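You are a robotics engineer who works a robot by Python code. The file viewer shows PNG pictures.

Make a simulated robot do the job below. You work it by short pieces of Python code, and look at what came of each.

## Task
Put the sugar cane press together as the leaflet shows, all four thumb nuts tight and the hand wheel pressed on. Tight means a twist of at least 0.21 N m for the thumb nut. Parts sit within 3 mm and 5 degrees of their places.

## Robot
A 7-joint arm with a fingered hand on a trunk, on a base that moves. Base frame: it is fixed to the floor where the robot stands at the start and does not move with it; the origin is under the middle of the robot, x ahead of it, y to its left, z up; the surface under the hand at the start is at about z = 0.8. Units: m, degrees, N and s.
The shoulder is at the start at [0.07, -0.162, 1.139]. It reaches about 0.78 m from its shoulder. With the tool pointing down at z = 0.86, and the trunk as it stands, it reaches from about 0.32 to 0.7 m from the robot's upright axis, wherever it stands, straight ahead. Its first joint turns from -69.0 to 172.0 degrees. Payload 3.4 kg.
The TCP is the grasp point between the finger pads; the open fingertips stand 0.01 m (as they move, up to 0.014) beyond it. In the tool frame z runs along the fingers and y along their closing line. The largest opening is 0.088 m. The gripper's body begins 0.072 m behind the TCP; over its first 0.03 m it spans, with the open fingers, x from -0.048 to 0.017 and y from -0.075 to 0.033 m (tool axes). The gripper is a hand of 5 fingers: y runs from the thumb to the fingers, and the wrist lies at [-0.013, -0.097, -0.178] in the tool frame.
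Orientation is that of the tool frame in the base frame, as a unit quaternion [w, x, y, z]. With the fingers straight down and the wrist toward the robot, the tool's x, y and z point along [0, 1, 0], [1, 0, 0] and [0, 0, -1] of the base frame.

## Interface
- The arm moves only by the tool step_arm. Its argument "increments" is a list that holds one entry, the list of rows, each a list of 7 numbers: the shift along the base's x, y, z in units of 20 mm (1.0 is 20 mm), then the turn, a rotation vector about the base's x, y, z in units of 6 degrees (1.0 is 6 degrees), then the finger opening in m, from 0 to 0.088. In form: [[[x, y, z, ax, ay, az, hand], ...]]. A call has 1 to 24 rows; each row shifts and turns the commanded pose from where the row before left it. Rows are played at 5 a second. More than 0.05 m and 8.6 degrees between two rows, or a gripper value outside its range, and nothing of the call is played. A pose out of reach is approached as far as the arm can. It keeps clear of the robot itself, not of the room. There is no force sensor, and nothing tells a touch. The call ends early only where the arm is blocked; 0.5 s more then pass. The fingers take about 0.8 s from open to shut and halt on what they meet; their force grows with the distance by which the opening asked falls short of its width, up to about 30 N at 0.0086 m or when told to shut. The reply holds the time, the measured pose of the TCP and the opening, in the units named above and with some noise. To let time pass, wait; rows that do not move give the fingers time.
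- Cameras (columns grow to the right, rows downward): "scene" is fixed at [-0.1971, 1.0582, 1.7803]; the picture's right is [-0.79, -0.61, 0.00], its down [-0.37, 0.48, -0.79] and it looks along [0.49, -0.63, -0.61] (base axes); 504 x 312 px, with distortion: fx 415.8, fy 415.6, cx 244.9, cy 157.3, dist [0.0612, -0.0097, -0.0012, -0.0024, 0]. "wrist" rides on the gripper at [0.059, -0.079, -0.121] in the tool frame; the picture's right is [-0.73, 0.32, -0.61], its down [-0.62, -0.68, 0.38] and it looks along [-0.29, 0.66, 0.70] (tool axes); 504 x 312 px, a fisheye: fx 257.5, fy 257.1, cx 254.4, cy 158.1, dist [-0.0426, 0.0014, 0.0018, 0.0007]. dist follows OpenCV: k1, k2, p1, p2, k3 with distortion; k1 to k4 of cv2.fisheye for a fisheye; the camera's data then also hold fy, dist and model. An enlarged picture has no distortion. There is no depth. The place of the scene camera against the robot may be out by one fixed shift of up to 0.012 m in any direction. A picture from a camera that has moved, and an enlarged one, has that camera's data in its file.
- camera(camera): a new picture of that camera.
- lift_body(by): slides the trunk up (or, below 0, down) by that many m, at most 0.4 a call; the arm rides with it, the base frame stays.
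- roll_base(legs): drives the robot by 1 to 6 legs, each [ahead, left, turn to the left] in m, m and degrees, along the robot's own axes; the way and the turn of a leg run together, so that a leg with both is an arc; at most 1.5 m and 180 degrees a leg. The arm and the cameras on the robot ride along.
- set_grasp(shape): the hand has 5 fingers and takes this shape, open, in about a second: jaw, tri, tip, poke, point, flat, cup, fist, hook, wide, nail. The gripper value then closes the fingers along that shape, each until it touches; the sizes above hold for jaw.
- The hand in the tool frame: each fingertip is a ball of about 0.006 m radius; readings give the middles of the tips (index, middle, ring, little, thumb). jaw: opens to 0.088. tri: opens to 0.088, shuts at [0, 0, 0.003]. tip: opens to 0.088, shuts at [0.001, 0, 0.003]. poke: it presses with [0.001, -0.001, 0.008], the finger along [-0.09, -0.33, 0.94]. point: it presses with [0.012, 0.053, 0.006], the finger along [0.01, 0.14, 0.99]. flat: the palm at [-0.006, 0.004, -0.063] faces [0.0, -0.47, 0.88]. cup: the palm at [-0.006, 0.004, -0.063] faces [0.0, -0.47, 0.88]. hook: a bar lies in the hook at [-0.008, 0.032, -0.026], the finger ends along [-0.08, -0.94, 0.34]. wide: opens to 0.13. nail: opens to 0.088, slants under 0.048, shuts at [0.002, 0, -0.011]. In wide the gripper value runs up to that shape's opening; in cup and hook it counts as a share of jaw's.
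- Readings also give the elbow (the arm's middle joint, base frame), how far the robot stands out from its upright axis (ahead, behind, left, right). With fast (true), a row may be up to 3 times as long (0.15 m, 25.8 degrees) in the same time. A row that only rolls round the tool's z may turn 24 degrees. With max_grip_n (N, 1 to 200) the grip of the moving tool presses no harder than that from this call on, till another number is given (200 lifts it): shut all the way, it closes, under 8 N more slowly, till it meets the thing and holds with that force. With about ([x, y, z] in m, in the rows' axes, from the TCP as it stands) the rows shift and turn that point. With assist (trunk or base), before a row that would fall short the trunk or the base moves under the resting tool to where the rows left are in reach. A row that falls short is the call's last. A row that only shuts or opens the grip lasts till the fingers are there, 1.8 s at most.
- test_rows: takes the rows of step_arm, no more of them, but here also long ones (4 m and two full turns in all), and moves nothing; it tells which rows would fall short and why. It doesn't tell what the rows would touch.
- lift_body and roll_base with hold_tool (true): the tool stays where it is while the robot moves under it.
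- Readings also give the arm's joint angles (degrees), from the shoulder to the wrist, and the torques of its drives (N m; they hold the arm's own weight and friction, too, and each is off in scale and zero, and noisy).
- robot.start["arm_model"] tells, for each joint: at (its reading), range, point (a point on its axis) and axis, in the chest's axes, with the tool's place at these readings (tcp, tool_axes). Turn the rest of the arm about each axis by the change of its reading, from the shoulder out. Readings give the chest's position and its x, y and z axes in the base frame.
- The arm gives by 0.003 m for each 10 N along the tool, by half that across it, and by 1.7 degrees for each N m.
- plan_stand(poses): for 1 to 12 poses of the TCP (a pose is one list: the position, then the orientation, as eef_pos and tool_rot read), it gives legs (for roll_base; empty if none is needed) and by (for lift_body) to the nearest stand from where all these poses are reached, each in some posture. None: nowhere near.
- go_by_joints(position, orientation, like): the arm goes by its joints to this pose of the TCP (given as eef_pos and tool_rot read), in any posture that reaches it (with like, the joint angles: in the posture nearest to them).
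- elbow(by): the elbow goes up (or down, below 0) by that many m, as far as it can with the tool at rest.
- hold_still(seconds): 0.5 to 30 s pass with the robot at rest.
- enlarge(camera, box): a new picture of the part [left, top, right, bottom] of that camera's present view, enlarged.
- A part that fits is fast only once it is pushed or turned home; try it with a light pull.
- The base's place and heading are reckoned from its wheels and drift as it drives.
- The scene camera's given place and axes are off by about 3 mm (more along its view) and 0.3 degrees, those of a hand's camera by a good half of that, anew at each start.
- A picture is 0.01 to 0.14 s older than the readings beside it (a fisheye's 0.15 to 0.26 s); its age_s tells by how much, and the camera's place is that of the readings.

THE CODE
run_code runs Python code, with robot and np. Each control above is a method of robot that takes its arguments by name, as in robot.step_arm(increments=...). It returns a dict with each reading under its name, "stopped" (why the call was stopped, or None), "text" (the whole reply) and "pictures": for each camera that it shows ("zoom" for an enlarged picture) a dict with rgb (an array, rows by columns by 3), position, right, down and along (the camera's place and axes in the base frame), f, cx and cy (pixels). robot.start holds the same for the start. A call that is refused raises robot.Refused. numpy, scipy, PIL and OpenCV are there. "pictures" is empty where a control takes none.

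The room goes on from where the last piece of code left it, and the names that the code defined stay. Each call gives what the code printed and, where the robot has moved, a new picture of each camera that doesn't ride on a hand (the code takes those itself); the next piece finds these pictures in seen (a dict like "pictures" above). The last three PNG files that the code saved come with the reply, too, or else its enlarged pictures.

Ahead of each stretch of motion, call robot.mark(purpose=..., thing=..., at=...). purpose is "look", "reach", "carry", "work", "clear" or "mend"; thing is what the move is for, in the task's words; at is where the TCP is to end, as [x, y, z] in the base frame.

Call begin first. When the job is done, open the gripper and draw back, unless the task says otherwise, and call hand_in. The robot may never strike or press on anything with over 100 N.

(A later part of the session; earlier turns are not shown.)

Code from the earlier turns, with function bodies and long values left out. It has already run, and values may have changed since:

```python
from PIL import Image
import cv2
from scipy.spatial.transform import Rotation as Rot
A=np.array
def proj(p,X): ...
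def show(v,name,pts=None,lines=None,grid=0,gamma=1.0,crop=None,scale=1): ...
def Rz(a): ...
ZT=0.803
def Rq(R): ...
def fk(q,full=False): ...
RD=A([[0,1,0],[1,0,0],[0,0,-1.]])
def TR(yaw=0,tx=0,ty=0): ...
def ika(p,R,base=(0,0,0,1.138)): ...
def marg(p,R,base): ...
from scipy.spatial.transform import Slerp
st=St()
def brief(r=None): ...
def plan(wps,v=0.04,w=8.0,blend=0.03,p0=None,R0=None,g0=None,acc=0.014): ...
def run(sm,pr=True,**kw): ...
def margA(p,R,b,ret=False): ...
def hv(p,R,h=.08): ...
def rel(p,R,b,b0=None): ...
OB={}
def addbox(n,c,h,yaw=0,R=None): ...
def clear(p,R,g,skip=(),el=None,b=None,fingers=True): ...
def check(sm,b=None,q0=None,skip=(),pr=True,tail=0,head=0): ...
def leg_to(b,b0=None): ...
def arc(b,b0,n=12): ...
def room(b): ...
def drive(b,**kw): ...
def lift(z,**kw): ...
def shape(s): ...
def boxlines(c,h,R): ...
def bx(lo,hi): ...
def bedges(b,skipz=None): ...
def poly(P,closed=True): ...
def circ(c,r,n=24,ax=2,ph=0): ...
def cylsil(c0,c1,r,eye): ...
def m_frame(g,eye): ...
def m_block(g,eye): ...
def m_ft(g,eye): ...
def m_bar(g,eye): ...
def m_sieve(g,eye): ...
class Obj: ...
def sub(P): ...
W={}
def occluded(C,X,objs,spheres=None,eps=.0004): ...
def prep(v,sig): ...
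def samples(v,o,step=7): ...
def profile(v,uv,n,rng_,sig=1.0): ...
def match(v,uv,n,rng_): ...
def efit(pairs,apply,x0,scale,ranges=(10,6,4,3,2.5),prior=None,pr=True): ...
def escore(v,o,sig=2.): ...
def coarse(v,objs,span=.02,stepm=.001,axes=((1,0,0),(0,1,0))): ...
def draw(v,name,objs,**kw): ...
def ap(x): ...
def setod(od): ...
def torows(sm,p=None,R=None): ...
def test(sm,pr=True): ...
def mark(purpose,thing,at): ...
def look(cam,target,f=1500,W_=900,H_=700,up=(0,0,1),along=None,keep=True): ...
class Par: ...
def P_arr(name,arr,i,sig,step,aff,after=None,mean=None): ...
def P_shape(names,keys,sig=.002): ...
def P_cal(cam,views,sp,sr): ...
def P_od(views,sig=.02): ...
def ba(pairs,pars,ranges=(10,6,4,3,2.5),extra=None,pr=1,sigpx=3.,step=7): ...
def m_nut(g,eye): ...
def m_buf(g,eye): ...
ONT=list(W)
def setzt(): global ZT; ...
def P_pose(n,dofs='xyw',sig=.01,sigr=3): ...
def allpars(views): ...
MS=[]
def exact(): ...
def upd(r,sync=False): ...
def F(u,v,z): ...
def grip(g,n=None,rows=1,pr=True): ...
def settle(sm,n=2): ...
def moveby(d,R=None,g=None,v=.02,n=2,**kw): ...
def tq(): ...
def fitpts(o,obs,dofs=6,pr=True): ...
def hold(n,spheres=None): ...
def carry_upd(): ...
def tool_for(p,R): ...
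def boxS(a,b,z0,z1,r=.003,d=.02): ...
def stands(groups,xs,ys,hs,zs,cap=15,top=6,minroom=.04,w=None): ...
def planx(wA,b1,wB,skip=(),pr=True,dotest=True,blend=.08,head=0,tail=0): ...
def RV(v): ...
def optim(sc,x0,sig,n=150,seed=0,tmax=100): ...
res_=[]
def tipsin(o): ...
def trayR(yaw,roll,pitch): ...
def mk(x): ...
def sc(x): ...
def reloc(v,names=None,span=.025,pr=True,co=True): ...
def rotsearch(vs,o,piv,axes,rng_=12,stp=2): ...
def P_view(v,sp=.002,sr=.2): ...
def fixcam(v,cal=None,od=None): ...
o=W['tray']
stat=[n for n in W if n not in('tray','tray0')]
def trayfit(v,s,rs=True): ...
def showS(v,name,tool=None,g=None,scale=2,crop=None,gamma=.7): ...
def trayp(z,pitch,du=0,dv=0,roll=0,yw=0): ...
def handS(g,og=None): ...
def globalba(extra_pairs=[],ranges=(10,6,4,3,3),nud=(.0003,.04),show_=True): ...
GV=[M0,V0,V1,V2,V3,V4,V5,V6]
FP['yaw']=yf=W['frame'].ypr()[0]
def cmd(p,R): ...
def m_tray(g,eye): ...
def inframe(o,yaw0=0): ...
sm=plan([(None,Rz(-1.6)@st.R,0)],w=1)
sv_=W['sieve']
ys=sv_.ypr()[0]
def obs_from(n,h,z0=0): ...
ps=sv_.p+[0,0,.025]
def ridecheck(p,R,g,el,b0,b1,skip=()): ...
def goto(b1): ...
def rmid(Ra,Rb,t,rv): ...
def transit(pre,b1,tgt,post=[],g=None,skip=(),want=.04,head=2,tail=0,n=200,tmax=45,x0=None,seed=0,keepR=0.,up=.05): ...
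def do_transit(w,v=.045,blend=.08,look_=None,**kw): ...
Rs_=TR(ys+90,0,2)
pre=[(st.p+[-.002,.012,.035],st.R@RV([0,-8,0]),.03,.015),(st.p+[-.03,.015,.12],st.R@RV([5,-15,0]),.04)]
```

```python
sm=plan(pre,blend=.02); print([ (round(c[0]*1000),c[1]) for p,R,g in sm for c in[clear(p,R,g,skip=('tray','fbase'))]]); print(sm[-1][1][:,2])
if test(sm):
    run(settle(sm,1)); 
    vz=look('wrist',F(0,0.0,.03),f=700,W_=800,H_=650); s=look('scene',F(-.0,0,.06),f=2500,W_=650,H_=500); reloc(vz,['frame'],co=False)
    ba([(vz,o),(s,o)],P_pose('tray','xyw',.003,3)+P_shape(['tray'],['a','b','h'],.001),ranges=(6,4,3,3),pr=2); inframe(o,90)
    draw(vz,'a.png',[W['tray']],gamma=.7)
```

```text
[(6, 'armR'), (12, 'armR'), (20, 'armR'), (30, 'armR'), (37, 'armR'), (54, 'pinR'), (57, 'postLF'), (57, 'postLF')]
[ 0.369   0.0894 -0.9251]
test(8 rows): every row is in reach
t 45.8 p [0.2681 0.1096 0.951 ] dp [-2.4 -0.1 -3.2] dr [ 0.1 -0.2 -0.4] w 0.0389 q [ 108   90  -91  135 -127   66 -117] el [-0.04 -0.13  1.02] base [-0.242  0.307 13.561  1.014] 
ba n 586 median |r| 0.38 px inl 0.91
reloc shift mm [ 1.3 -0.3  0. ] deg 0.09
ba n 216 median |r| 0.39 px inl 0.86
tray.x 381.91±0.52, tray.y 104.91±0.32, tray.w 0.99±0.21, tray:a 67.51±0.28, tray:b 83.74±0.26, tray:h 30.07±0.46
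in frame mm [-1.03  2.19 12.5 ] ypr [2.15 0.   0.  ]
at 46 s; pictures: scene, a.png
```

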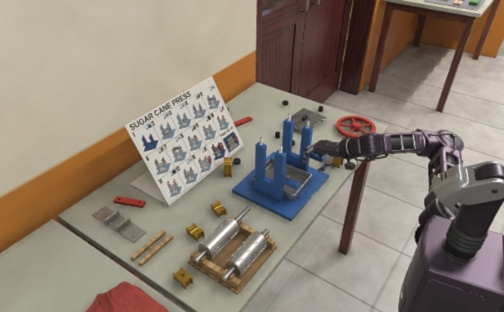

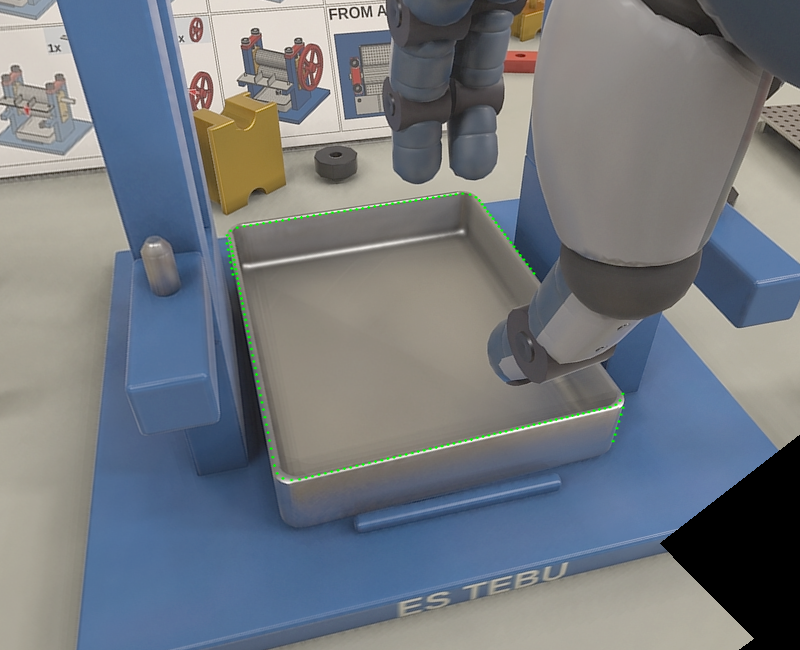

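```python
def ortho(v,c,R,w,h,res=.0002):
    "picture of the plane through c: right = -R[:,1], up = R[:,0]"
    nx,ny=int(w/res),int(h/res); gx,gy=np.meshgrid((np.arange(nx)-(nx-1)/2)*res,(np.arange(ny)-(ny-1)/2)*res)
    X=A(c)-gx[...,None]*R[:,1]-gy[...,None]*R[:,0]; uv=proj(v,X.reshape(-1,3)).reshape(ny,nx,2).astype(np.float32)
    return cv2.remap(v['rgb'],uv[...,0],uv[...,1],cv2.INTER_CUBIC)
def local(v,names,sp=.0015,sr=.25,ranges=(6,4,3,2.5),pr=1):
    ba([(v,W[n]) for n in names],P_view(v,sp,sr),ranges=ranges,pr=pr); 
    if pr: print('nudge',(v['nudge']*1000).round(1))
o.fn=m_tray
def m_tray2(g,eye):
    E,B=m_tray(g,eye); a,b,h=g.a,g.b,g.h
    return E,B+[bx([min(s*a,s*(a-.0015)),-b+.006,0],[max(s*a,s*(a-.0015)),b-.006,h-.001]) for s in(1,-1)]+[bx([-a+.006,min(s*b,s*(b-.0015)),0],[a-.006,max(s*b,s*(b-.0015)),h-.001]) for s in(1,-1)]
o.fn=m_tray2
V7=look('wrist',F(-.03,0.0,.05),f=1100,W_=1400,H_=1200); V7['stand']=2; local(V7,['frame'])
ba([(V7,o)],P_pose('tray','xyw',.003,3)+P_shape(['tray'],['a','b'],.001),ranges=(6,4,3,3),pr=2); inframe(o,90)
im=np.ascontiguousarray(ortho(V7,F(0,0,.0425),W['frame'].R,.17,.2)); cx,cy=(im.shape[1]-1)/2,(im.shape[0]-1)/2
cv2.rectangle(im,(int(round(cx-335)),int(round(cy-420))),(int(round(cx+335)),int(round(cy+420))),(0,255,0),1); Image.fromarray(im).save('a.png')
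```

```text
ba n 777 median |r| 0.39 px inl 0.87
nudge [ 0.6 -0.3 -1.4  0.8  0.7 -1.7]
ba n 236 median |r| 0.15 px inl 0.90
tray.x 382.73±0.15, tray.y 104.79±0.12, tray.w -0.11±0.10, tray:a 68.39±0.13, tray:b 84.46±0.15
in frame mm [-0.22  2.03 12.5 ] ypr [2.04 0.   0.  ]
at 46 s; pictures: a.png
```

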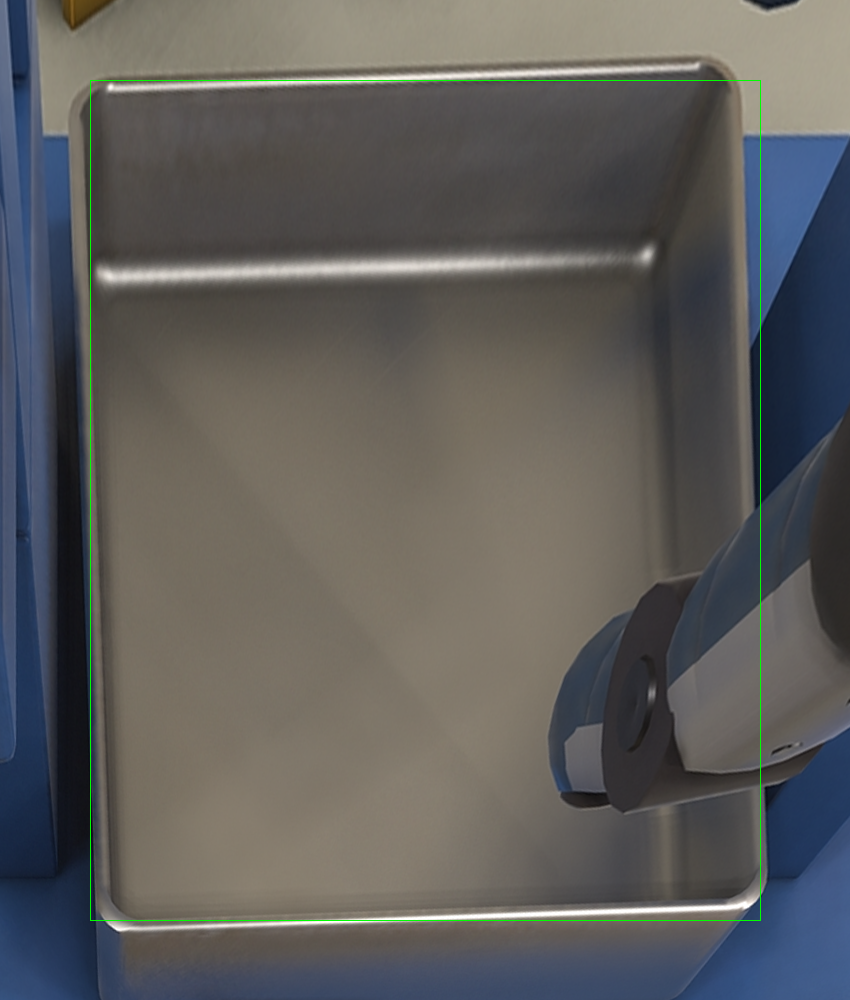

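```python
o.s['a']=.0675; o.s['b']=.085; addbox('tray',o.p+[0,0,.015],[.0675,.085,.015],R=o.R)
for b1 in[(0,-.1,15,1.16),(-.05,-.17,28,1.2)]:
    print(b1); w=transit([],b1,(ps+[0,0,.06],Rs_),[(ps,Rs_,.045)],g=.045,head=0,tail=0); res_.append(w)
```

```text
(0, -0.1, 15, 1.16)
score -73.5 A [0.29 0.11 0.98] B [ 0.5  -0.29  1.01]
no track -2.7
(-0.05, -0.17, 28, 1.2)
score -72.5 A [0.27 0.1  0.98] B [ 0.52 -0.27  1.03]
no track -2.5
at 46 s; pictures: none, as the robot has not moved
```

```python
w=res_[-2]; m,c,al=planx(w[0],w[1],w[2]+[(ps,Rs_,.045)],pr=False,dotest=False)
for i,(p,R,g) in enumerate(al):
    if i%2==0: print(i,p.round(2),int(marg(p,R,st.base)),margA(p,R,st.base,True))
print(st.base); test(al)
```

```text
0 [0.28 0.11 0.96] 12 (np.float64(12.4), [5, 128, -13, 132, -141, 28, -80], [-0.07, -0.07, 1.2])
2 [0.29 0.11 0.98] 19 (np.float64(19.6), [7, 123, -11, 124, -120, 23, -103], [-0.07, -0.08, 1.18])
4 [0.29 0.11 0.96] 20 (np.float64(20.5), [5, 126, -16, 124, -121, 13, -107], [-0.06, -0.08, 1.19])
6 [0.27 0.11 0.91] 24 (np.float64(6.0), [30, 99, -28, 120, -90, 34, -166], [-0.06, -0.13, 1.06])
8 [0.27 0.1  0.86] 30 (np.float64(14.1), [9, 99, -16, 113, -66, 32, 158], [-0.04, -0.13, 1.06])
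10 [0.27 0.1  0.82] 37 (np.float64(34.8), [94, 85, -102, 103, -61, 46, 136], [-0.01, -0.12, 1.01])
12 [0.28 0.1  0.77] 26 (np.float64(26.8), [88, 76, -103, 89, -53, 54, 115], [0.03, -0.09, 1.01])
14 [0.29 0.1  0.71] 26 (np.float64(26.6), [88, 67, -115, 78, -43, 54, 97], [0.07, -0.07, 1.0])
16 [0.29 0.1  0.68] 28 (np.float64(28.4), [86, 64, -119, 75, -37, 51, 91], [0.08, -0.06, 0.99])
(np.float64(-0.24125788812605872), np.float64(0.30552073317926376), np.float64(13.652240413622636), np.float64(1.0143))
test(17 rows): would fall short: row 8, 9, 10, 11, 12, 13, 14, 15 (row 8: joint 7 at its end (1 is at the shoulder); short by 0.009 m and 3.0 degrees; another posture of the arm reaches the last pose; with assist the robot looks for a
at 46 s; pictures: scene
```

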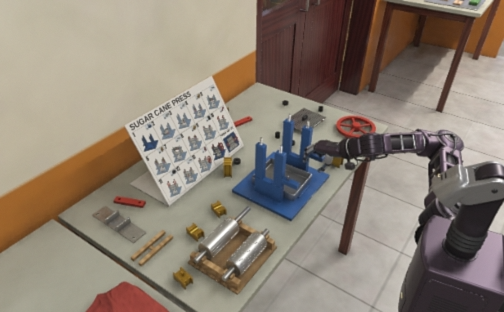

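```python
def famA(Q): return (Q[:,2]<10)&(Q[:,0]>5)&(Q[:,4]>-20)&(Q[:,5]<5)
def yawrange(p,base,tx=0,th=3):
    return ''.join('#' if (mm:=margA(p,TR(y,tx),base))>10 else ('+' if mm>th else '.') for y in range(-90,270,10))
print(' '*26,'-90      0        90       180')
for b in [(-.125,.225,45,1.22),(-.125,.225,45,1.35),(-.1,.2,20,1.25),(-.1,.2,20,1.4),(-.1,.1,0,1.25),(-.1,.1,0,1.4),(-.05,.3,0,1.4),(0,-.1,15,1.35)]:
    print('%-26s'%str(b),yawrange(F(0,0.085,0.24),b),yawrange(F(0,-0.085,0.24),b))
G=[[hv(ps,Rs_)],[[(F(0,0,z),TR(yf,0,2)) for z in(.04,.16,.28)]]]
out=stands(G,np.arange(-.15,.11,.05),np.arange(-.25,.2,.05),(-15,0,15,30,45),(1.14,1.22,1.3),top=5)
for o_ in out[:2]: print([margA(*x,o_[1],True) for x in G[0][0]+G[1][0]])
```

```text
-90      0        90       180
(-0.125, 0.225, 45, 1.22)  ..........+++#########+............. .+##################+...............
(-0.125, 0.225, 45, 1.35)  .........#############.#++.......... ..+###################++............
(-0.1, 0.2, 20, 1.25)      ....++++++##############++.......... ........+########.##++..............
(-0.1, 0.2, 20, 1.4)       ...++++++#################++++...... .....++#################++..........
(-0.1, 0.1, 0, 1.25)       ....++#################+............ .+++++################++............
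(-0.1, 0.1, 0, 1.4)        ....+++################+............ .+++++#################++..........+
(-0.05, 0.3, 0, 1.4)       ...+++++##################+++....... ..++++################+++..........+
(0, -0.1, 15, 1.35)        ..........++#############+.......... .....+++++##################++++....
(24.1, (-0.05, -0.1, 15.0, 1.14), [15, 14])
(22.1, (-0.1, -0.15, 30.0, 1.14), [14, 14])
(22.0, (-0.1, -0.2, 30.0, 1.14), [18, 14])
(21.0, (-0.05, -0.15, 30.0, 1.14), [19, 13])
(20.4, (0.0, -0.1, 15.0, 1.14), [20, 11])
[(np.float64(19.0), [84, 56, -113, 57, 145, -61, -91], [0.31, -0.42, 1.11]), (np.float64(15.4), [103, 58, -128, 64, 149, -64, -86], [0.3, -0.43, 1.17]), (np.float64(15.5), [104, -6, -131, 101, 60, -65, 134], [0.33, -0.11, 1.2]), (np.float64(16.9), [123, -3, -125, 106, 78, -63, 124], [0.31, -0.13, 1.29]), (np.float64(14.9), [138, 1, -120, 101, 97, -65, 106], [0.26, -0.16, 1.36])]
[(np.float64(17.4), [78, 66, -105, 50, 145, -64, -91], [0.3, -0.41, 1.1]), (np.float64(14.9), [104, 69, -127, 58, 147, -66, -85], [0.29, -0.43, 1.16]), (np.float64(14.1), [102, 8, -133, 94, 61, -64, 128], [0.32, -0.12, 1.19]), (np.float64(15.0), [119, 11, -129, 99, 77, -66, 118], [0.3, -0.15, 1.27]), (np.float64(14.9), [135, 10, -130, 94, 97, -66, 102], [0.25, -0.17, 1.35])]
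at 46 s; pictures: none, as the robot has not moved
```

```python
def jpath(q0,q1,b,g,n=20,skip=()):
    out=[]; Rc=Rz(b[2]); c=A([b[0],b[1],b[3]])
    for t in np.linspace(0,1,n):
        q=q0+(A(q1)-q0)*t; p,R,ax,pt=fk(q,True); out.append((Rc@p+c,clear(Rc@p+c,Rc@R,g,skip,Rc@pt[3]+c,b)))
    return out
b1=(-.05,-.1,15,1.18); print(ridecheck(st.p,st.R,.04,st.el,st.base,b1),rel(st.p,st.R,st.base,b1)[0])
ph=ps+[0,0,.09]; Q,m,E=ika(ph,Rs_,b1); k=np.where(famA(Q)&(m>8))[0]; 
for i in k[::3]:
    J=jpath(st.q,Q[i],b1,.045); print(Q[i].round(),m[i].round(),min(j[1] for j in J),A([j[0] for j in J])[::4].round(2).tolist())
```

```text
((0.08001450608203081, 'studRF', 20, np.float64(0.322)), np.float64(0.187)) [ 0.4675 -0.2839  1.1199]
[ 100.   56. -131.   63.  154.  -61.  -91.] 10.0 (0.05897201729435294, 'knob', 4) [[0.46, -0.28, 1.12], [0.43, -0.16, 1.12], [0.55, -0.17, 1.18], [0.67, -0.3, 1.07], [0.6, -0.36, 0.92]]
[  86.   60. -103.   63.  135.  -67.  -82.] 14.0 (0.06745739780969665, 'knob', 4) [[0.46, -0.28, 1.12], [0.44, -0.16, 1.14], [0.56, -0.18, 1.22], [0.68, -0.32, 1.13], [0.62, -0.36, 0.95]]
at 46 s; pictures: none, as the robot has not moved
```

```python
def byjoints(p,R,like):
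    Z=Rz(-st.od[2]); r=robot.go_by_joints(position=[float(a) for a in Z@(A(p)-[st.od[0],st.od[1],0])],orientation=Rq(Z@R),like=[float(a) for a in like]); upd(r); st.p=A(p,float); st.R=R; brief(); return r
mark('reach','sieve',ps)
goto(b1)
ph=ps+[0,0,.08]; Q,m,E=ika(ph,Rs_,st.base); k=np.where(famA(Q))[0]; i=k[m[k].argmax()]; print(Q[i].round(),m[i])
r=byjoints(ph,Rs_,Q[i]); r=robot.hold_still(seconds=.5); upd(r)
v=look('wrist',ps+[0,.03,0],f=800,W_=1100,H_=800); reloc(v,['sieve','buf1','nutA','nutB','nutC','BAR2','TB2','frame']); draw(v,'a.png',list(W.values()))
```

```text
t 48.5 p [0.2694 0.1086 1.1169] dp [0. 0. 0.] dr [0. 0. 0.] w 0.039 q [ 108   90  -92  135 -127   66 -117] el [-0.04 -0.13  1.18] base [-0.24   0.305 13.652  1.18 ] 
t 51.8 p [ 0.4644 -0.2902  1.1181] dp [0. 0. 0.] dr [0. 0. 0.] w 0.039 q [ 108   90  -92  135 -127   66 -117] el [ 0.16 -0.53  1.18] base [-0.05  -0.106 15.052  1.18 ] 
[  89.   59. -112.   62.  140.  -63.  -85.] 17.650060865468078
t 58.1 p [ 0.5305 -0.2942  0.9055] dp [-1.6 -1.3 -0.8] dr [ 0.1  0.  -0.2] w 0.0392 q [  92   59 -115   64  142  -62  -85] el [ 0.3  -0.44  1.17] base [-0.05  -0.107 15.052  1.177] 
ba n 402 median |r| 0.57 px inl 0.87
reloc shift mm [-1.9  5.5  0. ] deg -0.13
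at 59 s; pictures: scene, a.png
```

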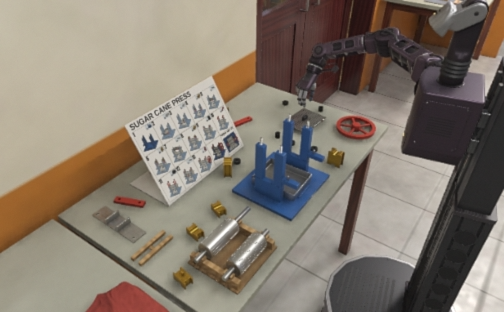

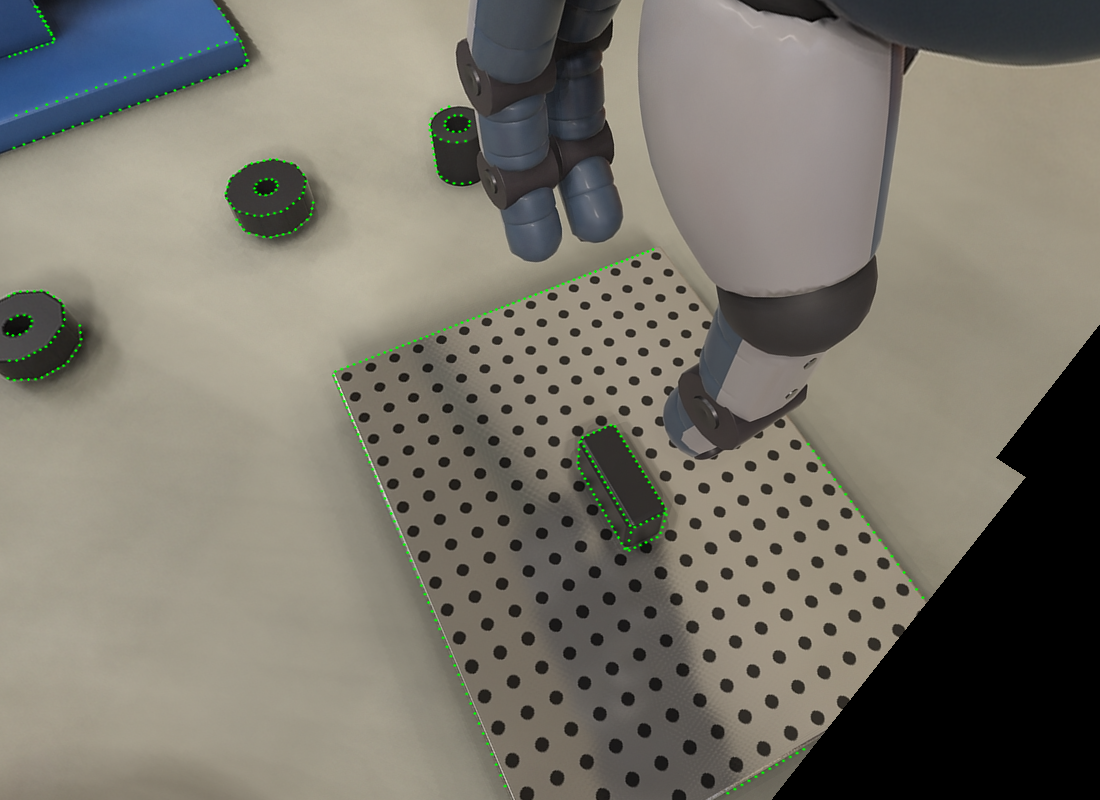

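```python
V8=v; GV.append(V8); V8['objs']=[W[n] for n in stat]
def showtips(name,f=2000,W_=800,H_=800,scale=1):
    v=look('wrist',st.mp,f=f,W_=W_,H_=H_,keep=False,up=-st.mR[:,2]); im=show(v,None,gamma=.6,scale=scale)
    for t in A(st.r['fingertips'])[[0,1,4]]:
        X=st.mp+st.mR@t; uv=proj(v,X)[0]*scale; cv2.circle(im,tuple(np.int32(uv*16)),int(.006*v['f']/np.linalg.norm(X-v['position'])*16*scale),(0,255,0),1,cv2.LINE_AA,4)
    Image.fromarray(im).save(name); return v
vt=showtips('a.png',1500,600,620); print(len(MS),np.mean([m[0] for m in MS],0)*1000,np.std([m[0] for m in MS],0)*1000)
```

```text
25 [  58.4173  -79.0751 -121.0625] [0.9154 0.9035 1.0135]
at 59 s; pictures: a.png
```

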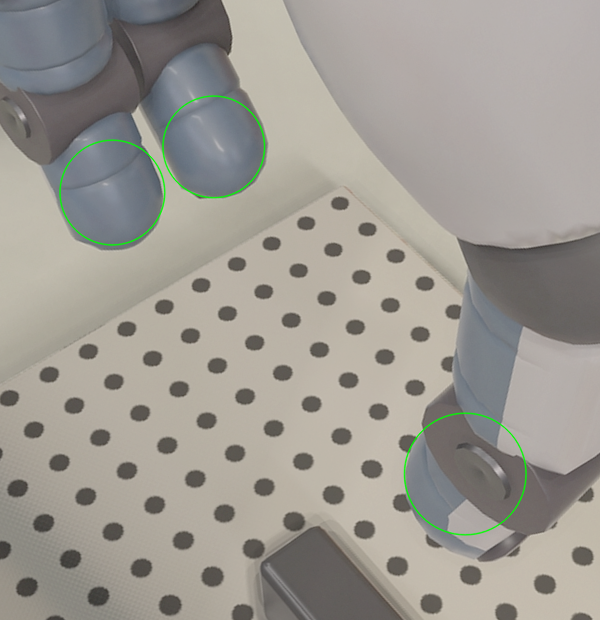

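```python
def trim(p,R=None,tol=.0008,rtol=.5,n=2,axes=(1,1,1),pr=True):
    "small corrections till the measured pose is on (p,R)"
    for i in range(n):
        d=(A(p)-st.mp)*axes; e=np.zeros(3) if R is None else Rot.from_matrix(R@st.mR.T).as_rotvec(degrees=True)
        if np.linalg.norm(d)<tol and np.linalg.norm(e)<rtol: break
        run(settle([(st.p+d,RV(e)@st.R,st.g)],2),pr=False)
    if pr: print('trim',i,'err mm',((st.mp-p)*1000).round(2),'' if R is None else Rot.from_matrix(st.mR@R.T).as_rotvec(degrees=True).round(2))
ps=sv_.p+[0,0,.0275]; Rs_=TR(ys+90,0,2)
sm=plan([(ps+[0,0,.03],Rs_,.044),(ps,Rs_,.044,.012)]); check(sm,skip=('sieve','knob'))
if test(sm):
    run(settle(sm,1)); trim(ps,Rs_,tol=.0012,n=1)
    grip(0.,12)
    hold('sieve',boxS(.06,.078,0,.0146)); OB.pop('knob'); ONT.remove('sieve'); sv0=Obj(m_sieve,sv_.s,sv_.p.copy(),R=sv_.R.copy())
    for w in GV: w['objs']=[sv0 if q is sv_ else q for q in w['objs']]
    mark('carry','sieve',F(0,0,.042)); moveby([0,0,.04],v=.015); carry_upd()
    v=look('wrist',sv_.p,f=700,W_=900,H_=800); s=look('scene',sv_.p,f=2500,W_=400,H_=300)
    ba([(v,sv_),(s,sv_)],P_pose('sieve','xyzrpw',.003,3),ranges=(12,8,6,4,3)); print(sv_); hold('sieve'); draw(v,'a.png',[sv_],gamma=.8)
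```

```text
rows 6 margin 19.3 end q [  76   53 -106   51  144  -62  -95] clear [(0.018, 'table', 9, 5), (0.026, 'table', 9, 4), (0.037, 'table', 9, 3)]
test(6 rows): every row is in reach
t 60.3 p [ 0.5319 -0.2913  0.8286] dp [-0.1  1.7 -0.1] dr [ 0.2  0.1 -0.3] w 0.0428 q [  75   53 -105   52  143  -61  -94] el [ 0.31 -0.42  1.12] base [-0.051 -0.098 14.922  1.18 ] 
trim 0 err mm [-0.02 -2.21 -0.79] [-0.29 -0.27  0.11]
t 62.4 p [ 0.532  -0.2952  0.8277] dp [-0.2 -0.6 -1.2] dr [-0.  -0.2 -0.2] w 0.0261 q [  75   53 -105   51  142  -62  -94] el [ 0.31 -0.42  1.12] base [-0.051 -0.098 14.922  1.18 ] 
tips [[0.0069, 0.0148, 0.0037], [-0.0078, 0.0202, 0.0027], [-0.0209, -0.0055, -0.0476], [-0.0305, -0.0072, -0.0547], [-0.0006, -0.0182, 0.002]]
in hand [-0.7006  2.3858 26.418 ] [-179.7    1.7 -179.9]
t 63.9 p [ 0.5319 -0.2957  0.8693] dp [-0.2 -1.2  0.3] dr [ 0.1 -0.1 -0.1] w 0.0204 q [  81   57 -105   58  138  -63  -88] el [ 0.3  -0.43  1.14] base [-0.051 -0.098 14.922  1.18 ] 
ba n 250 median |r| 0.64 px inl 0.88
p=[ 0.534  -0.2938  0.8421] ypr=[-10.5    1.64  -2.82]
in hand [-2.7358  2.1624 27.1262] [ 177.5    0.1 -173.1]
at 64 s; pictures: scene, a.png
```

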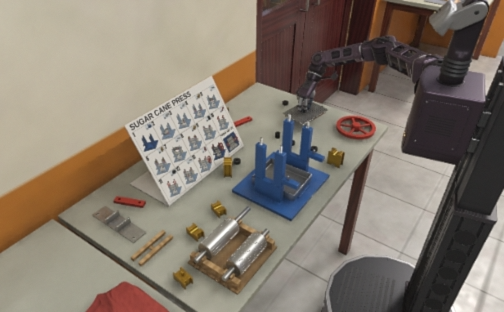

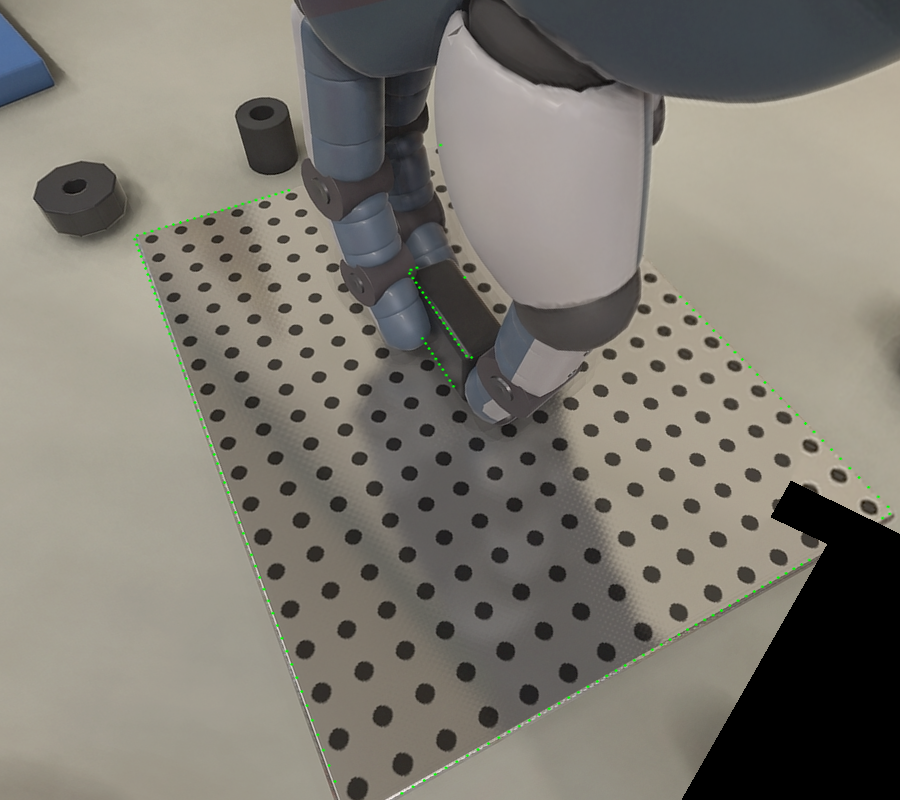

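```python
print(st.r['fingertips'], tipsin(sv_)[[0,1,4]])
def via(pre,tgt,post=[],g=None,skip=(),want=.04,head=0,tail=0,n=120,tmax=40,blend=.08,x0=None,seed=0,keepR=.05,v=.045,w=8.,acc=.014):
    "one free via pose, same stand"
    g=st.g if g is None else g; pa,Ra=st.p,st.R
    for q in pre: pa=pa if q[0] is None else A(q[0]); Ra=Ra if q[1] is None else q[1]
    mk=lambda x: pre+[((pa+tgt[0])/2+x[:3],rmid(Ra,tgt[1],x[3],x[4:7]),g),(tgt[0],tgt[1],g)]
    s2=plan(post,p0=tgt[0],R0=tgt[1],g0=g) if post else []
    def sc(x):
        q=mk(x); sm=plan(q,blend=blend); m,c=check(sm+s2,None,None,skip,False,tail+len(s2),head); pm=q[-2][0]
        return (min(m,12) if m>-1 else m*5-20)+min(c-want,0)*500-len(sm)*.15-(np.linalg.norm(pm-pa)+np.linalg.norm(pm-tgt[0]))*25-np.linalg.norm(x[4:7])*keepR
    if x0 is None: x0=max([A([0,0,u,t,0,0,0]) for u in(0,.05,.12,.2) for t in(.3,.5,.7)],key=sc)
    x,s_=optim(sc,x0,A([.035,.035,.035,.15,7,7,7]),n,seed,tmax); st.x=x; sm=plan(mk(x),blend=blend,v=v,w=w,acc=acc); print('via',mk(x)[-2][0].round(3),x[3:].round(1)); check(sm+s2,None,None,skip,True,tail+len(s2),head)
    st.ok=test(sm+s2); return sm
def sievep(z,du=0,dv=0,yw=0): return tool_for(F(du,dv,z),Rz(yf-90+yw))
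print(sievep(.0145)[1][:,1],sievep(.0145)[1][:,2])
print([(round(c[0]*1000),c[1],c[2]) for z in(.0145,.04,.1,.15,.2) for c in[clear(*sievep(z),.03,skip=('tray','fbase'))]])
sm=via([],sievep(.265),[(*sievep(.0145),0)],want=.035,keepR=.3,v=.035,w=6,acc=.008)
```

```text
[[0.0069, 0.0101, 0.0018], [-0.008, 0.0213, 0.0039], [-0.0207, -0.0041, -0.055], [-0.0317, -0.0045, -0.0587], [0.001, -0.0153, 0.002]] [[-10.5   5.6  25.6]
 [  3.   18.6  24. ]
 [ -1.6 -18.9  24.3]]
[0.9862 0.16   0.0431] [ 0.0431  0.0034 -0.9991]
[(14, 'table', 73), (15, 'sillL', 47), (15, 'postLB', 49), (15, 'postLB', 49), (15, 'postLB', 49)]
via [ 0.459 -0.057  1.131] [ 0.5 -0.3  0.  -0.1]
rows 30 margin 13.6 end q [  96   -6 -132   99   49  -67  131] clear [(0.033, 'studRF', 77, 18), (0.035, 'studRF', 79, 19), (0.036, 'studRB', 83, 17)]
test(30 rows): every row is in reach
at 64 s; pictures: scene
```

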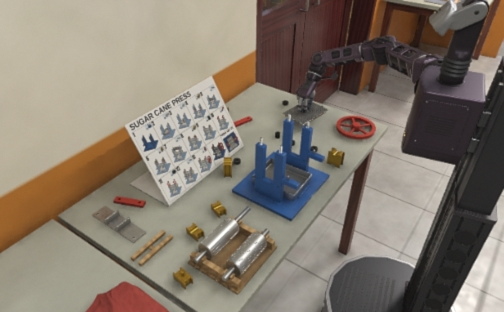

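```python
run(settle(sm)); carry_upd(); print(st.r['fingertips'])
def heldfit(n,vs,axes=(2,),rng_=12,stp=3,ranges=(10,6,4,3),dofs='xyzrpw',sig=.003):
    o=W[n]
    if axes: rotsearch(vs,o,st.mp,[o.R[:,k] for k in axes],rng_,stp)
    ba([(v,o) for v in vs],P_pose(n,dofs,sig,3),ranges=ranges); hold(n)
v=look('wrist',F(0,0.02,.2),f=600,W_=1000,H_=900); s=look('scene',F(0,0,.22),f=2500,W_=600,H_=450)
reloc(v,[n for n in W if n not in('sieve','tray')],span=.01); heldfit('sieve',[v,s]); inframe(sv_,-90); print(tipsin(sv_)[[0,1,4]].tolist())
draw(v,'a.png',list(W.values()),gamma=.8)
```

```text
t 68.6 p [0.3778 0.1066 1.0927] dp [-1.5  1.5 -0.6] dr [-0.3  0.  -0. ] w 0.0214 q [ 131    2 -116  105   85  -69  107] el [ 0.29 -0.17  1.37] base [-0.051 -0.096 14.922  1.18 ] 
[[0.007, 0.0112, 0.0023], [-0.0069, 0.0208, 0.0025], [-0.0207, -0.0041, -0.055], [-0.0317, -0.0045, -0.0587], [0.0002, -0.016, 0.0019]]
ba n 604 median |r| 0.56 px inl 0.87
reloc shift mm [-0.  -1.7  0. ] deg 0.14
turned (np.float64(3.0),)
ba n 309 median |r| 0.42 px inl 0.84
in hand [-2.1345  1.7389 25.3281] [ 177.3    0.1 -175.1]
in frame mm [ -2.07   0.37 266.2 ] ypr [ 2.1  -0.35 -0.25]
[[-9.9, 7.6, 23.4], [3.2, 18.3, 23.7], [-0.8, -19.0, 22.6]]
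at 69 s; pictures: scene, a.png
```

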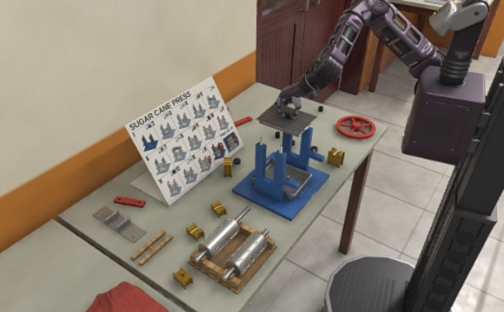

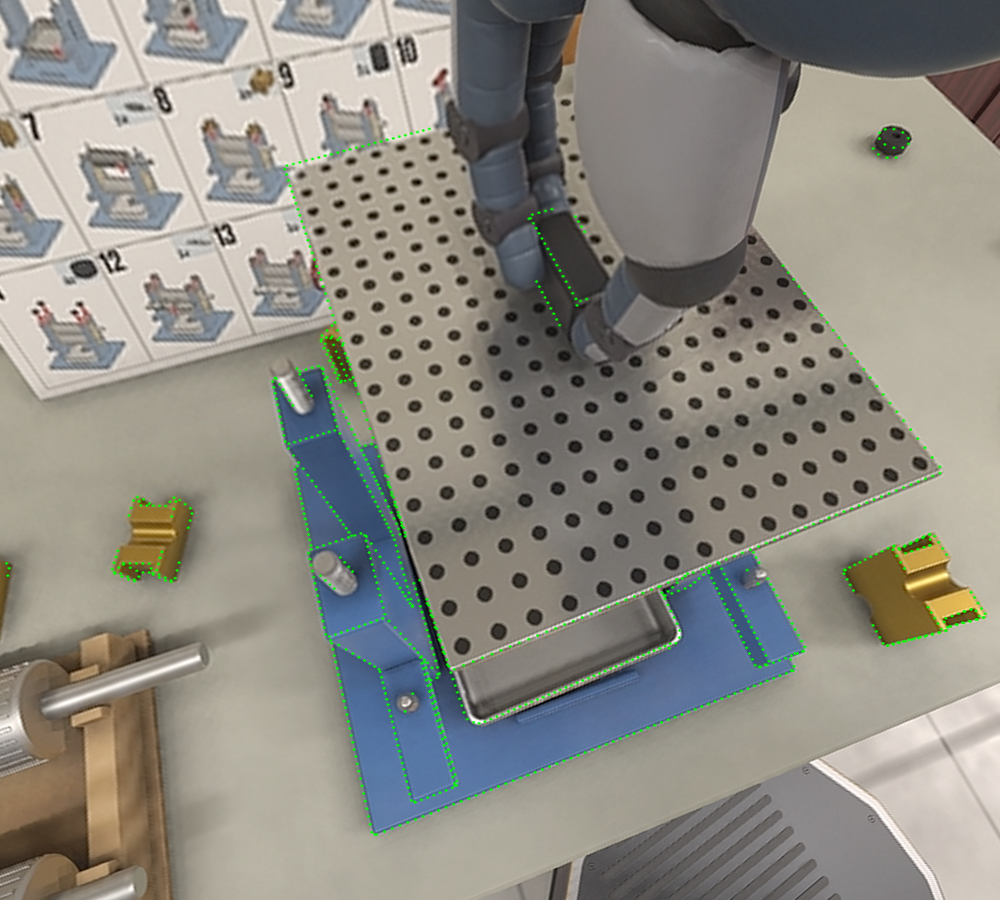

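```python
sm=plan([(*sievep(.2,0,0,0),0),(*sievep(.05,0,.0015,1.5),0)],v=.03,acc=.008); check(sm,skip=('tray','fbase'))
if test(sm):
    run(settle(sm)); carry_upd()
    v=look('wrist',F(-.02,0.01,.06),f=650,W_=1000,H_=900); s=look('scene',F(0,0,.08),f=2500,W_=600,H_=450)
    reloc(v,['frame','MB1','LB1','MB2'],co=False); heldfit('sieve',[v,s],rng_=3,stp=1.5); inframe(sv_,-90); print(tipsin(sv_)[[0,1,4]].tolist())
    draw(v,'a.png',list(W.values()),gamma=.8); draw(s,'b.png',[sv_],scale=1.5)
```

```text
rows 11 margin 14.7 end q [ 103   -6 -132  102   54  -66  132] clear [(0.012, 'postLB', 51, 10), (0.012, 'postLB', 51, 9), (0.013, 'postLB', 51, 8)]
test(11 rows): every row is in reach
t 71.3 p [0.3798 0.1063 0.8774] dp [0.  0.4 0.9] dr [-0.1  0.1 -0.2] w 0.0213 q [  96   -2 -123  101   50  -74  125] el [ 0.34 -0.13  1.2 ] base [-0.052 -0.1   15.06   1.181] 
ba n 576 median |r| 0.65 px inl 0.75
reloc shift mm [0.6 1.4 0. ] deg -0.15
turned (np.float64(-1.5),)
ba n 231 median |r| 0.35 px inl 0.86
in hand [-3.9547  2.1858 27.1599] [ 178.7    2.5 -173.2]
in frame mm [ 1.33  1.38 49.09] ypr [-0.91 -2.34  1.34]
[[-10.9, 7.1, 25.5], [2.5, 17.8, 24.5], [-0.9, -19.1, 24.9]]
at 71 s; pictures: scene, a.png, b.png
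```

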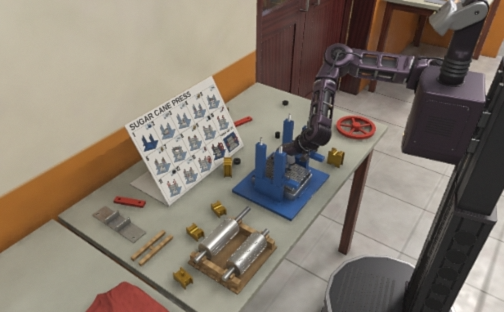

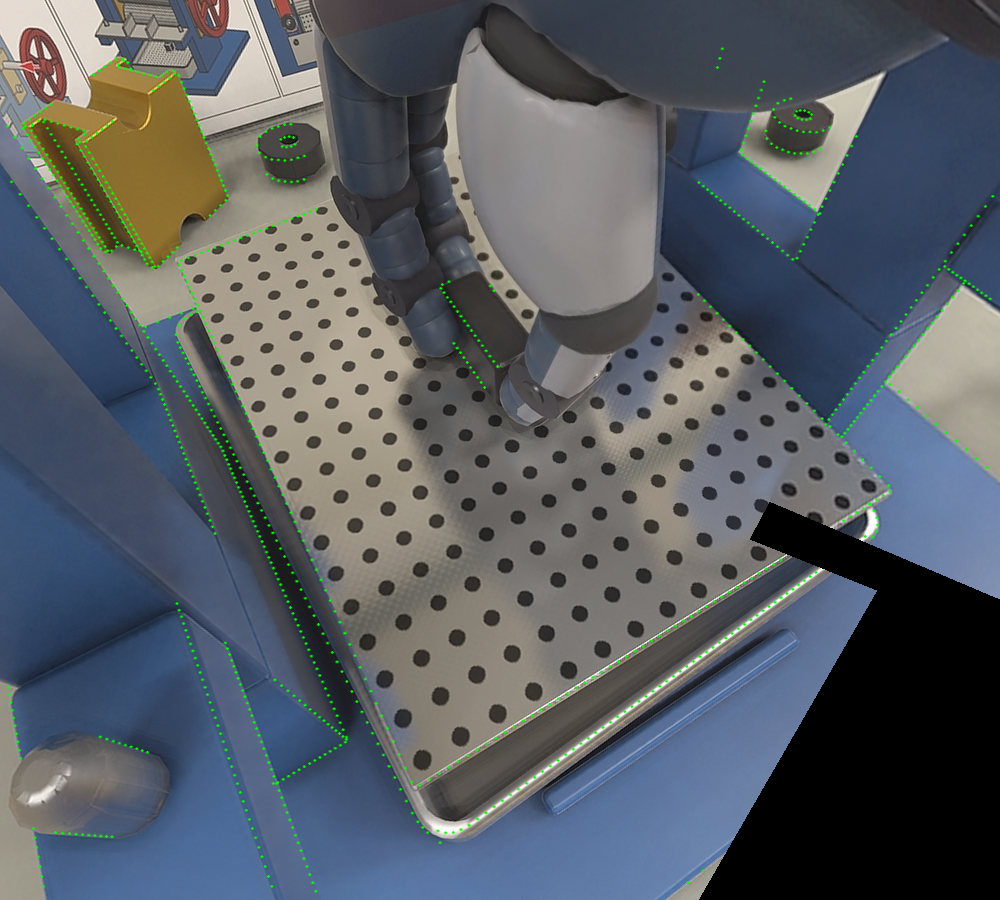

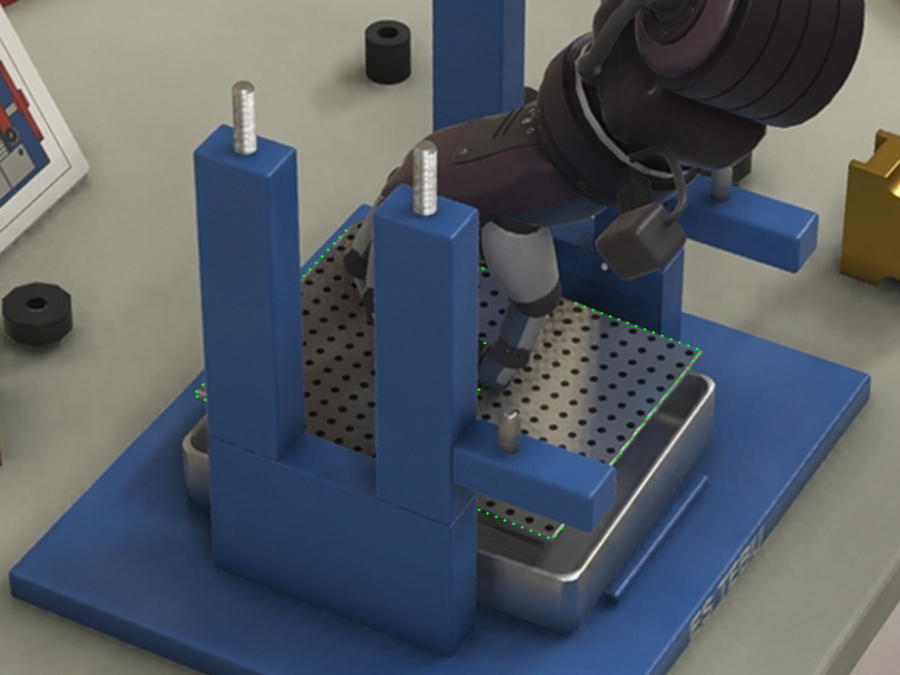

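```python
p1,R1=cmd(*sievep(.044,0,.002,2)); p2,R2=cmd(*sievep(.018,0,.0015,1.5))
sm=plan([(p1,R1,0,.005),(p2,R2,0,.008)],w=2,blend=.002); check(sm,skip=('tray','fbase','table'))
if test(sm):
    run(settle(sm)); carry_upd()
    v=look('wrist',F(-.02,0.01,.04),f=750,W_=1000,H_=900); s=look('scene',F(0,0,.05),f=2500,W_=600,H_=400)
    reloc(v,['frame','MB1','LB1','MB2'],co=False); local(v,['frame']); heldfit('sieve',[v,s],rng_=3,stp=1.5); inframe(sv_,-90)
    ba([(v,W['tray']),(s,W['tray'])],P_pose('tray','xyw',.003,3),ranges=(6,4,3,3)); inframe(W['tray'],90)
    draw(v,'a.png',[sv_,W['tray']],gamma=.8)
```

```text
rows 20 margin 14.6 end q [  97   -4 -132  100   47  -64  132] clear [(0.008, 'studRF', 95, 19), (0.01, 'studRF', 95, 18), (0.011, 'postLB', 51, 15)]
test(20 rows): every row is in reach
t 75.8 p [0.38   0.1073 0.847 ] dp [0.4 1.1 1.4] dr [0.1 0.2 0. ] w 0.0218 q [  91    0 -125  100   44  -70  125] el [ 0.35 -0.14  1.17] base [-0.052 -0.098 14.914  1.181] 
ba n 375 median |r| 0.80 px inl 0.80
reloc shift mm [-0.7  0.   0. ] deg -0.04
ba n 258 median |r| 0.46 px inl 0.93
nudge [-0.3 -0.2  0.  -1.5  0.2 -4.4]
turned (np.float64(1.5),)
ba n 230 median |r| 0.41 px inl 0.90
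in hand [-4.2883  2.0404 26.3299] [ 178.7    2.9 -174.6]
in frame mm [-0.38  1.97 19.32] ypr [ 3.1  -0.28 -0.02]
ba n 228 median |r| 0.52 px inl 0.76
in frame mm [-0.04  1.5  12.5 ] ypr [2.22 0.   0.  ]
at 76 s; pictures: scene, a.png
```

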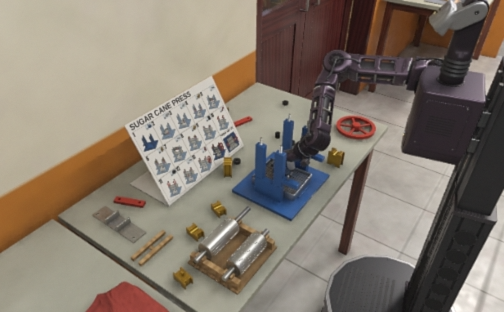

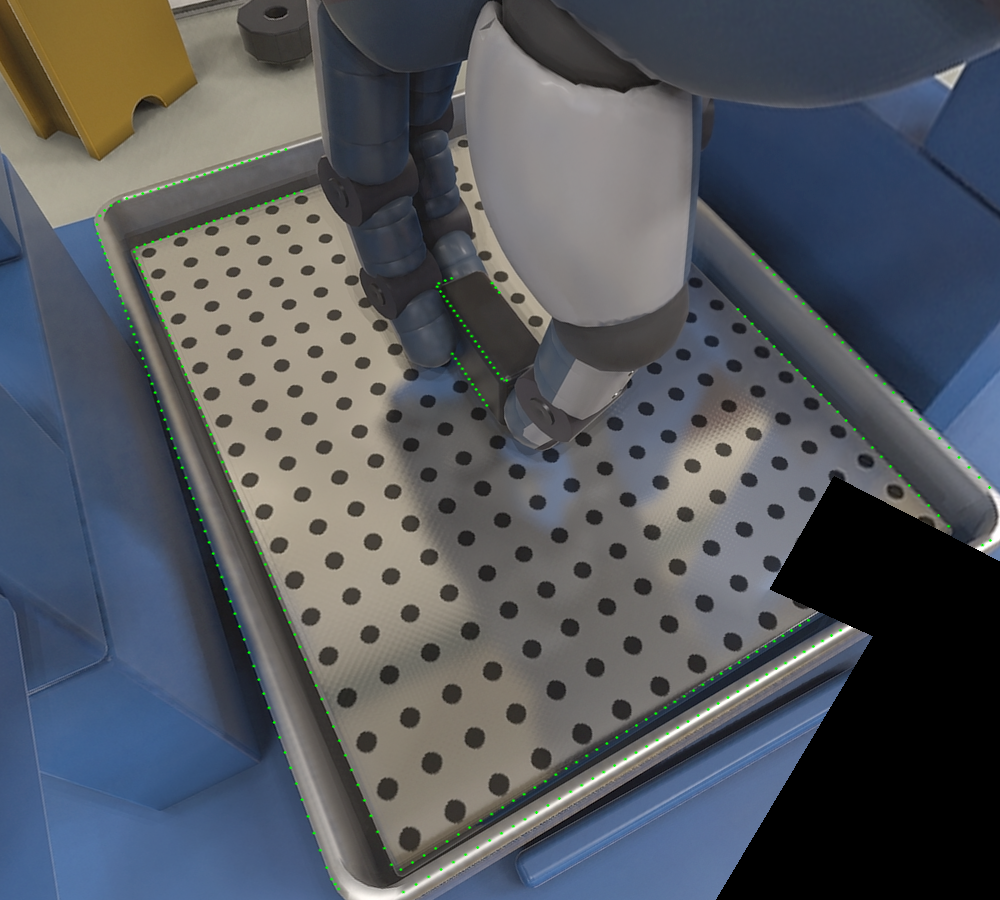

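```python
p1,R1=cmd(*sievep(.0145,0,.0006,.7)); sm=plan([(p1,R1,0,.004)],w=20)
sm=[(st.p+(p1-st.p)*[1,1,.2],R1,0),(st.p+(p1-st.p)*[1,1,.7],R1,0),(p1,R1,0)]
run(settle(sm)); carry_upd()
v=look('wrist',F(-.02,0.01,.04),f=750,W_=1000,H_=900); local(v,['frame']); heldfit('sieve',[v],rng_=3,stp=1.5); inframe(sv_,-90)
```

```text
t 77.1 p [0.3809 0.1052 0.8449] dp [1.5 0.3 4.1] dr [ 0.3 -0.2  0.1] w 0.0224 q [  90    0 -126   99   43  -71  127] el [ 0.34 -0.14  1.17] base [-0.051 -0.098 14.877  1.189] 
ba n 137 median |r| 0.65 px inl 0.78
nudge [-0.6  0.5  0.2  0.5 -1.5 -2.1]
turned (np.float64(1.5),)
ba n 189 median |r| 0.39 px inl 0.88
in hand [-4.2     1.6071 25.7129] [ 178.2    3.3 -175.9]
in frame mm [ 0.8  -0.07 17.81] ypr [ 2.03 -0.22 -0.1 ]
at 77 s; pictures: scene, 477_zoom.png, 478_zoom.png, 479_zoom.png
```

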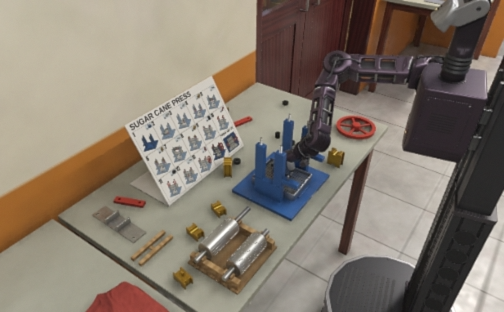

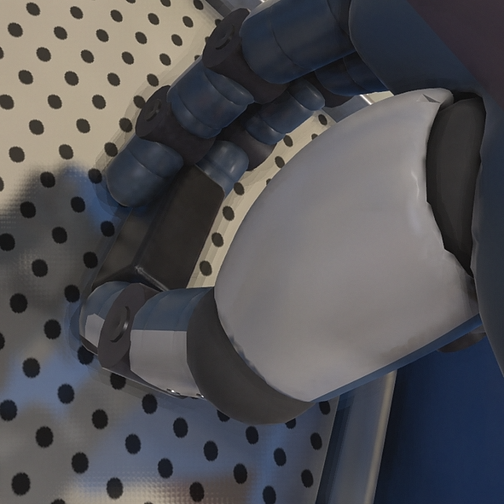

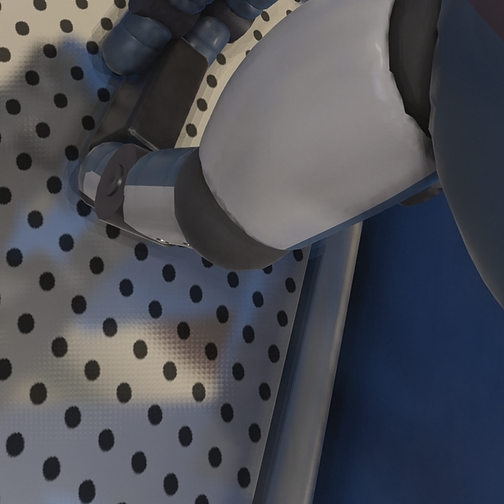

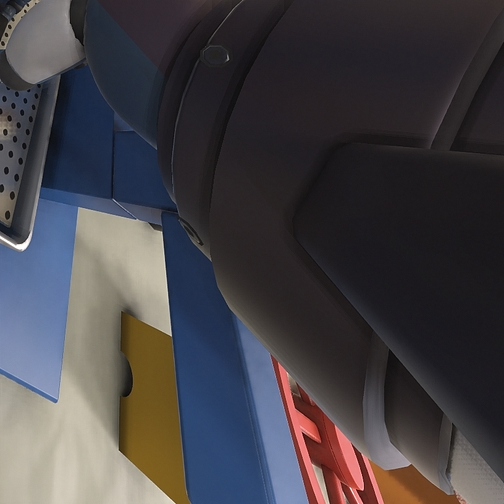

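```python
mark('clear','sieve',st.p+[0,0,.22])
run([(st.p+[0,0,.003],st.R,0)],pr=False); grip(.044,rows=2); st.hn=None; st.held=np.zeros((0,4))
v=look('wrist',F(-.02,0.01,.04),f=750,W_=1000,H_=900); s=look('scene',F(0,0,.08),f=2500,W_=600,H_=450); local(v,['frame'])
ba([(v,sv_),(s,sv_)],P_pose('sieve','xyzrpw',.003,3),ranges=(8,6,4,3)); inframe(sv_,-90)
ba([(v,W['tray']),(s,W['tray'])],P_pose('tray','xyw',.003,3),ranges=(6,4,3,3)); inframe(W['tray'],90)
draw(s,'b.png',[sv_],scale=1.5)
```

```text
t 79.3 p [0.3797 0.1055 0.8453] dp [0.3 0.6 1.5] dr [0.1 0.2 0.1] w 0.0478 q [  90    0 -125   99   44  -71  127] el [ 0.35 -0.14  1.17] base [-0.05  -0.097 14.877  1.19 ] 
tips [[0.0078, 0.0275, 0.0046], [-0.0074, 0.0274, 0.0029], [-0.0207, -0.005, -0.0467], [-0.031, -0.0071, -0.0547], [0.0006, -0.0331, 0.0026]]
ba n 249 median |r| 0.40 px inl 0.93
nudge [-0.  -0.4  0.5 -0.1  1.9 -2.3]
ba n 275 median |r| 0.51 px inl 0.79
in frame mm [ 0.48  0.05 18.76] ypr [ 1.61 -0.32 -0.17]
ba n 213 median |r| 0.28 px inl 0.90
in frame mm [-0.02  1.44 12.5 ] ypr [2.17 0.   0.  ]
at 79 s; pictures: scene, b.png
```

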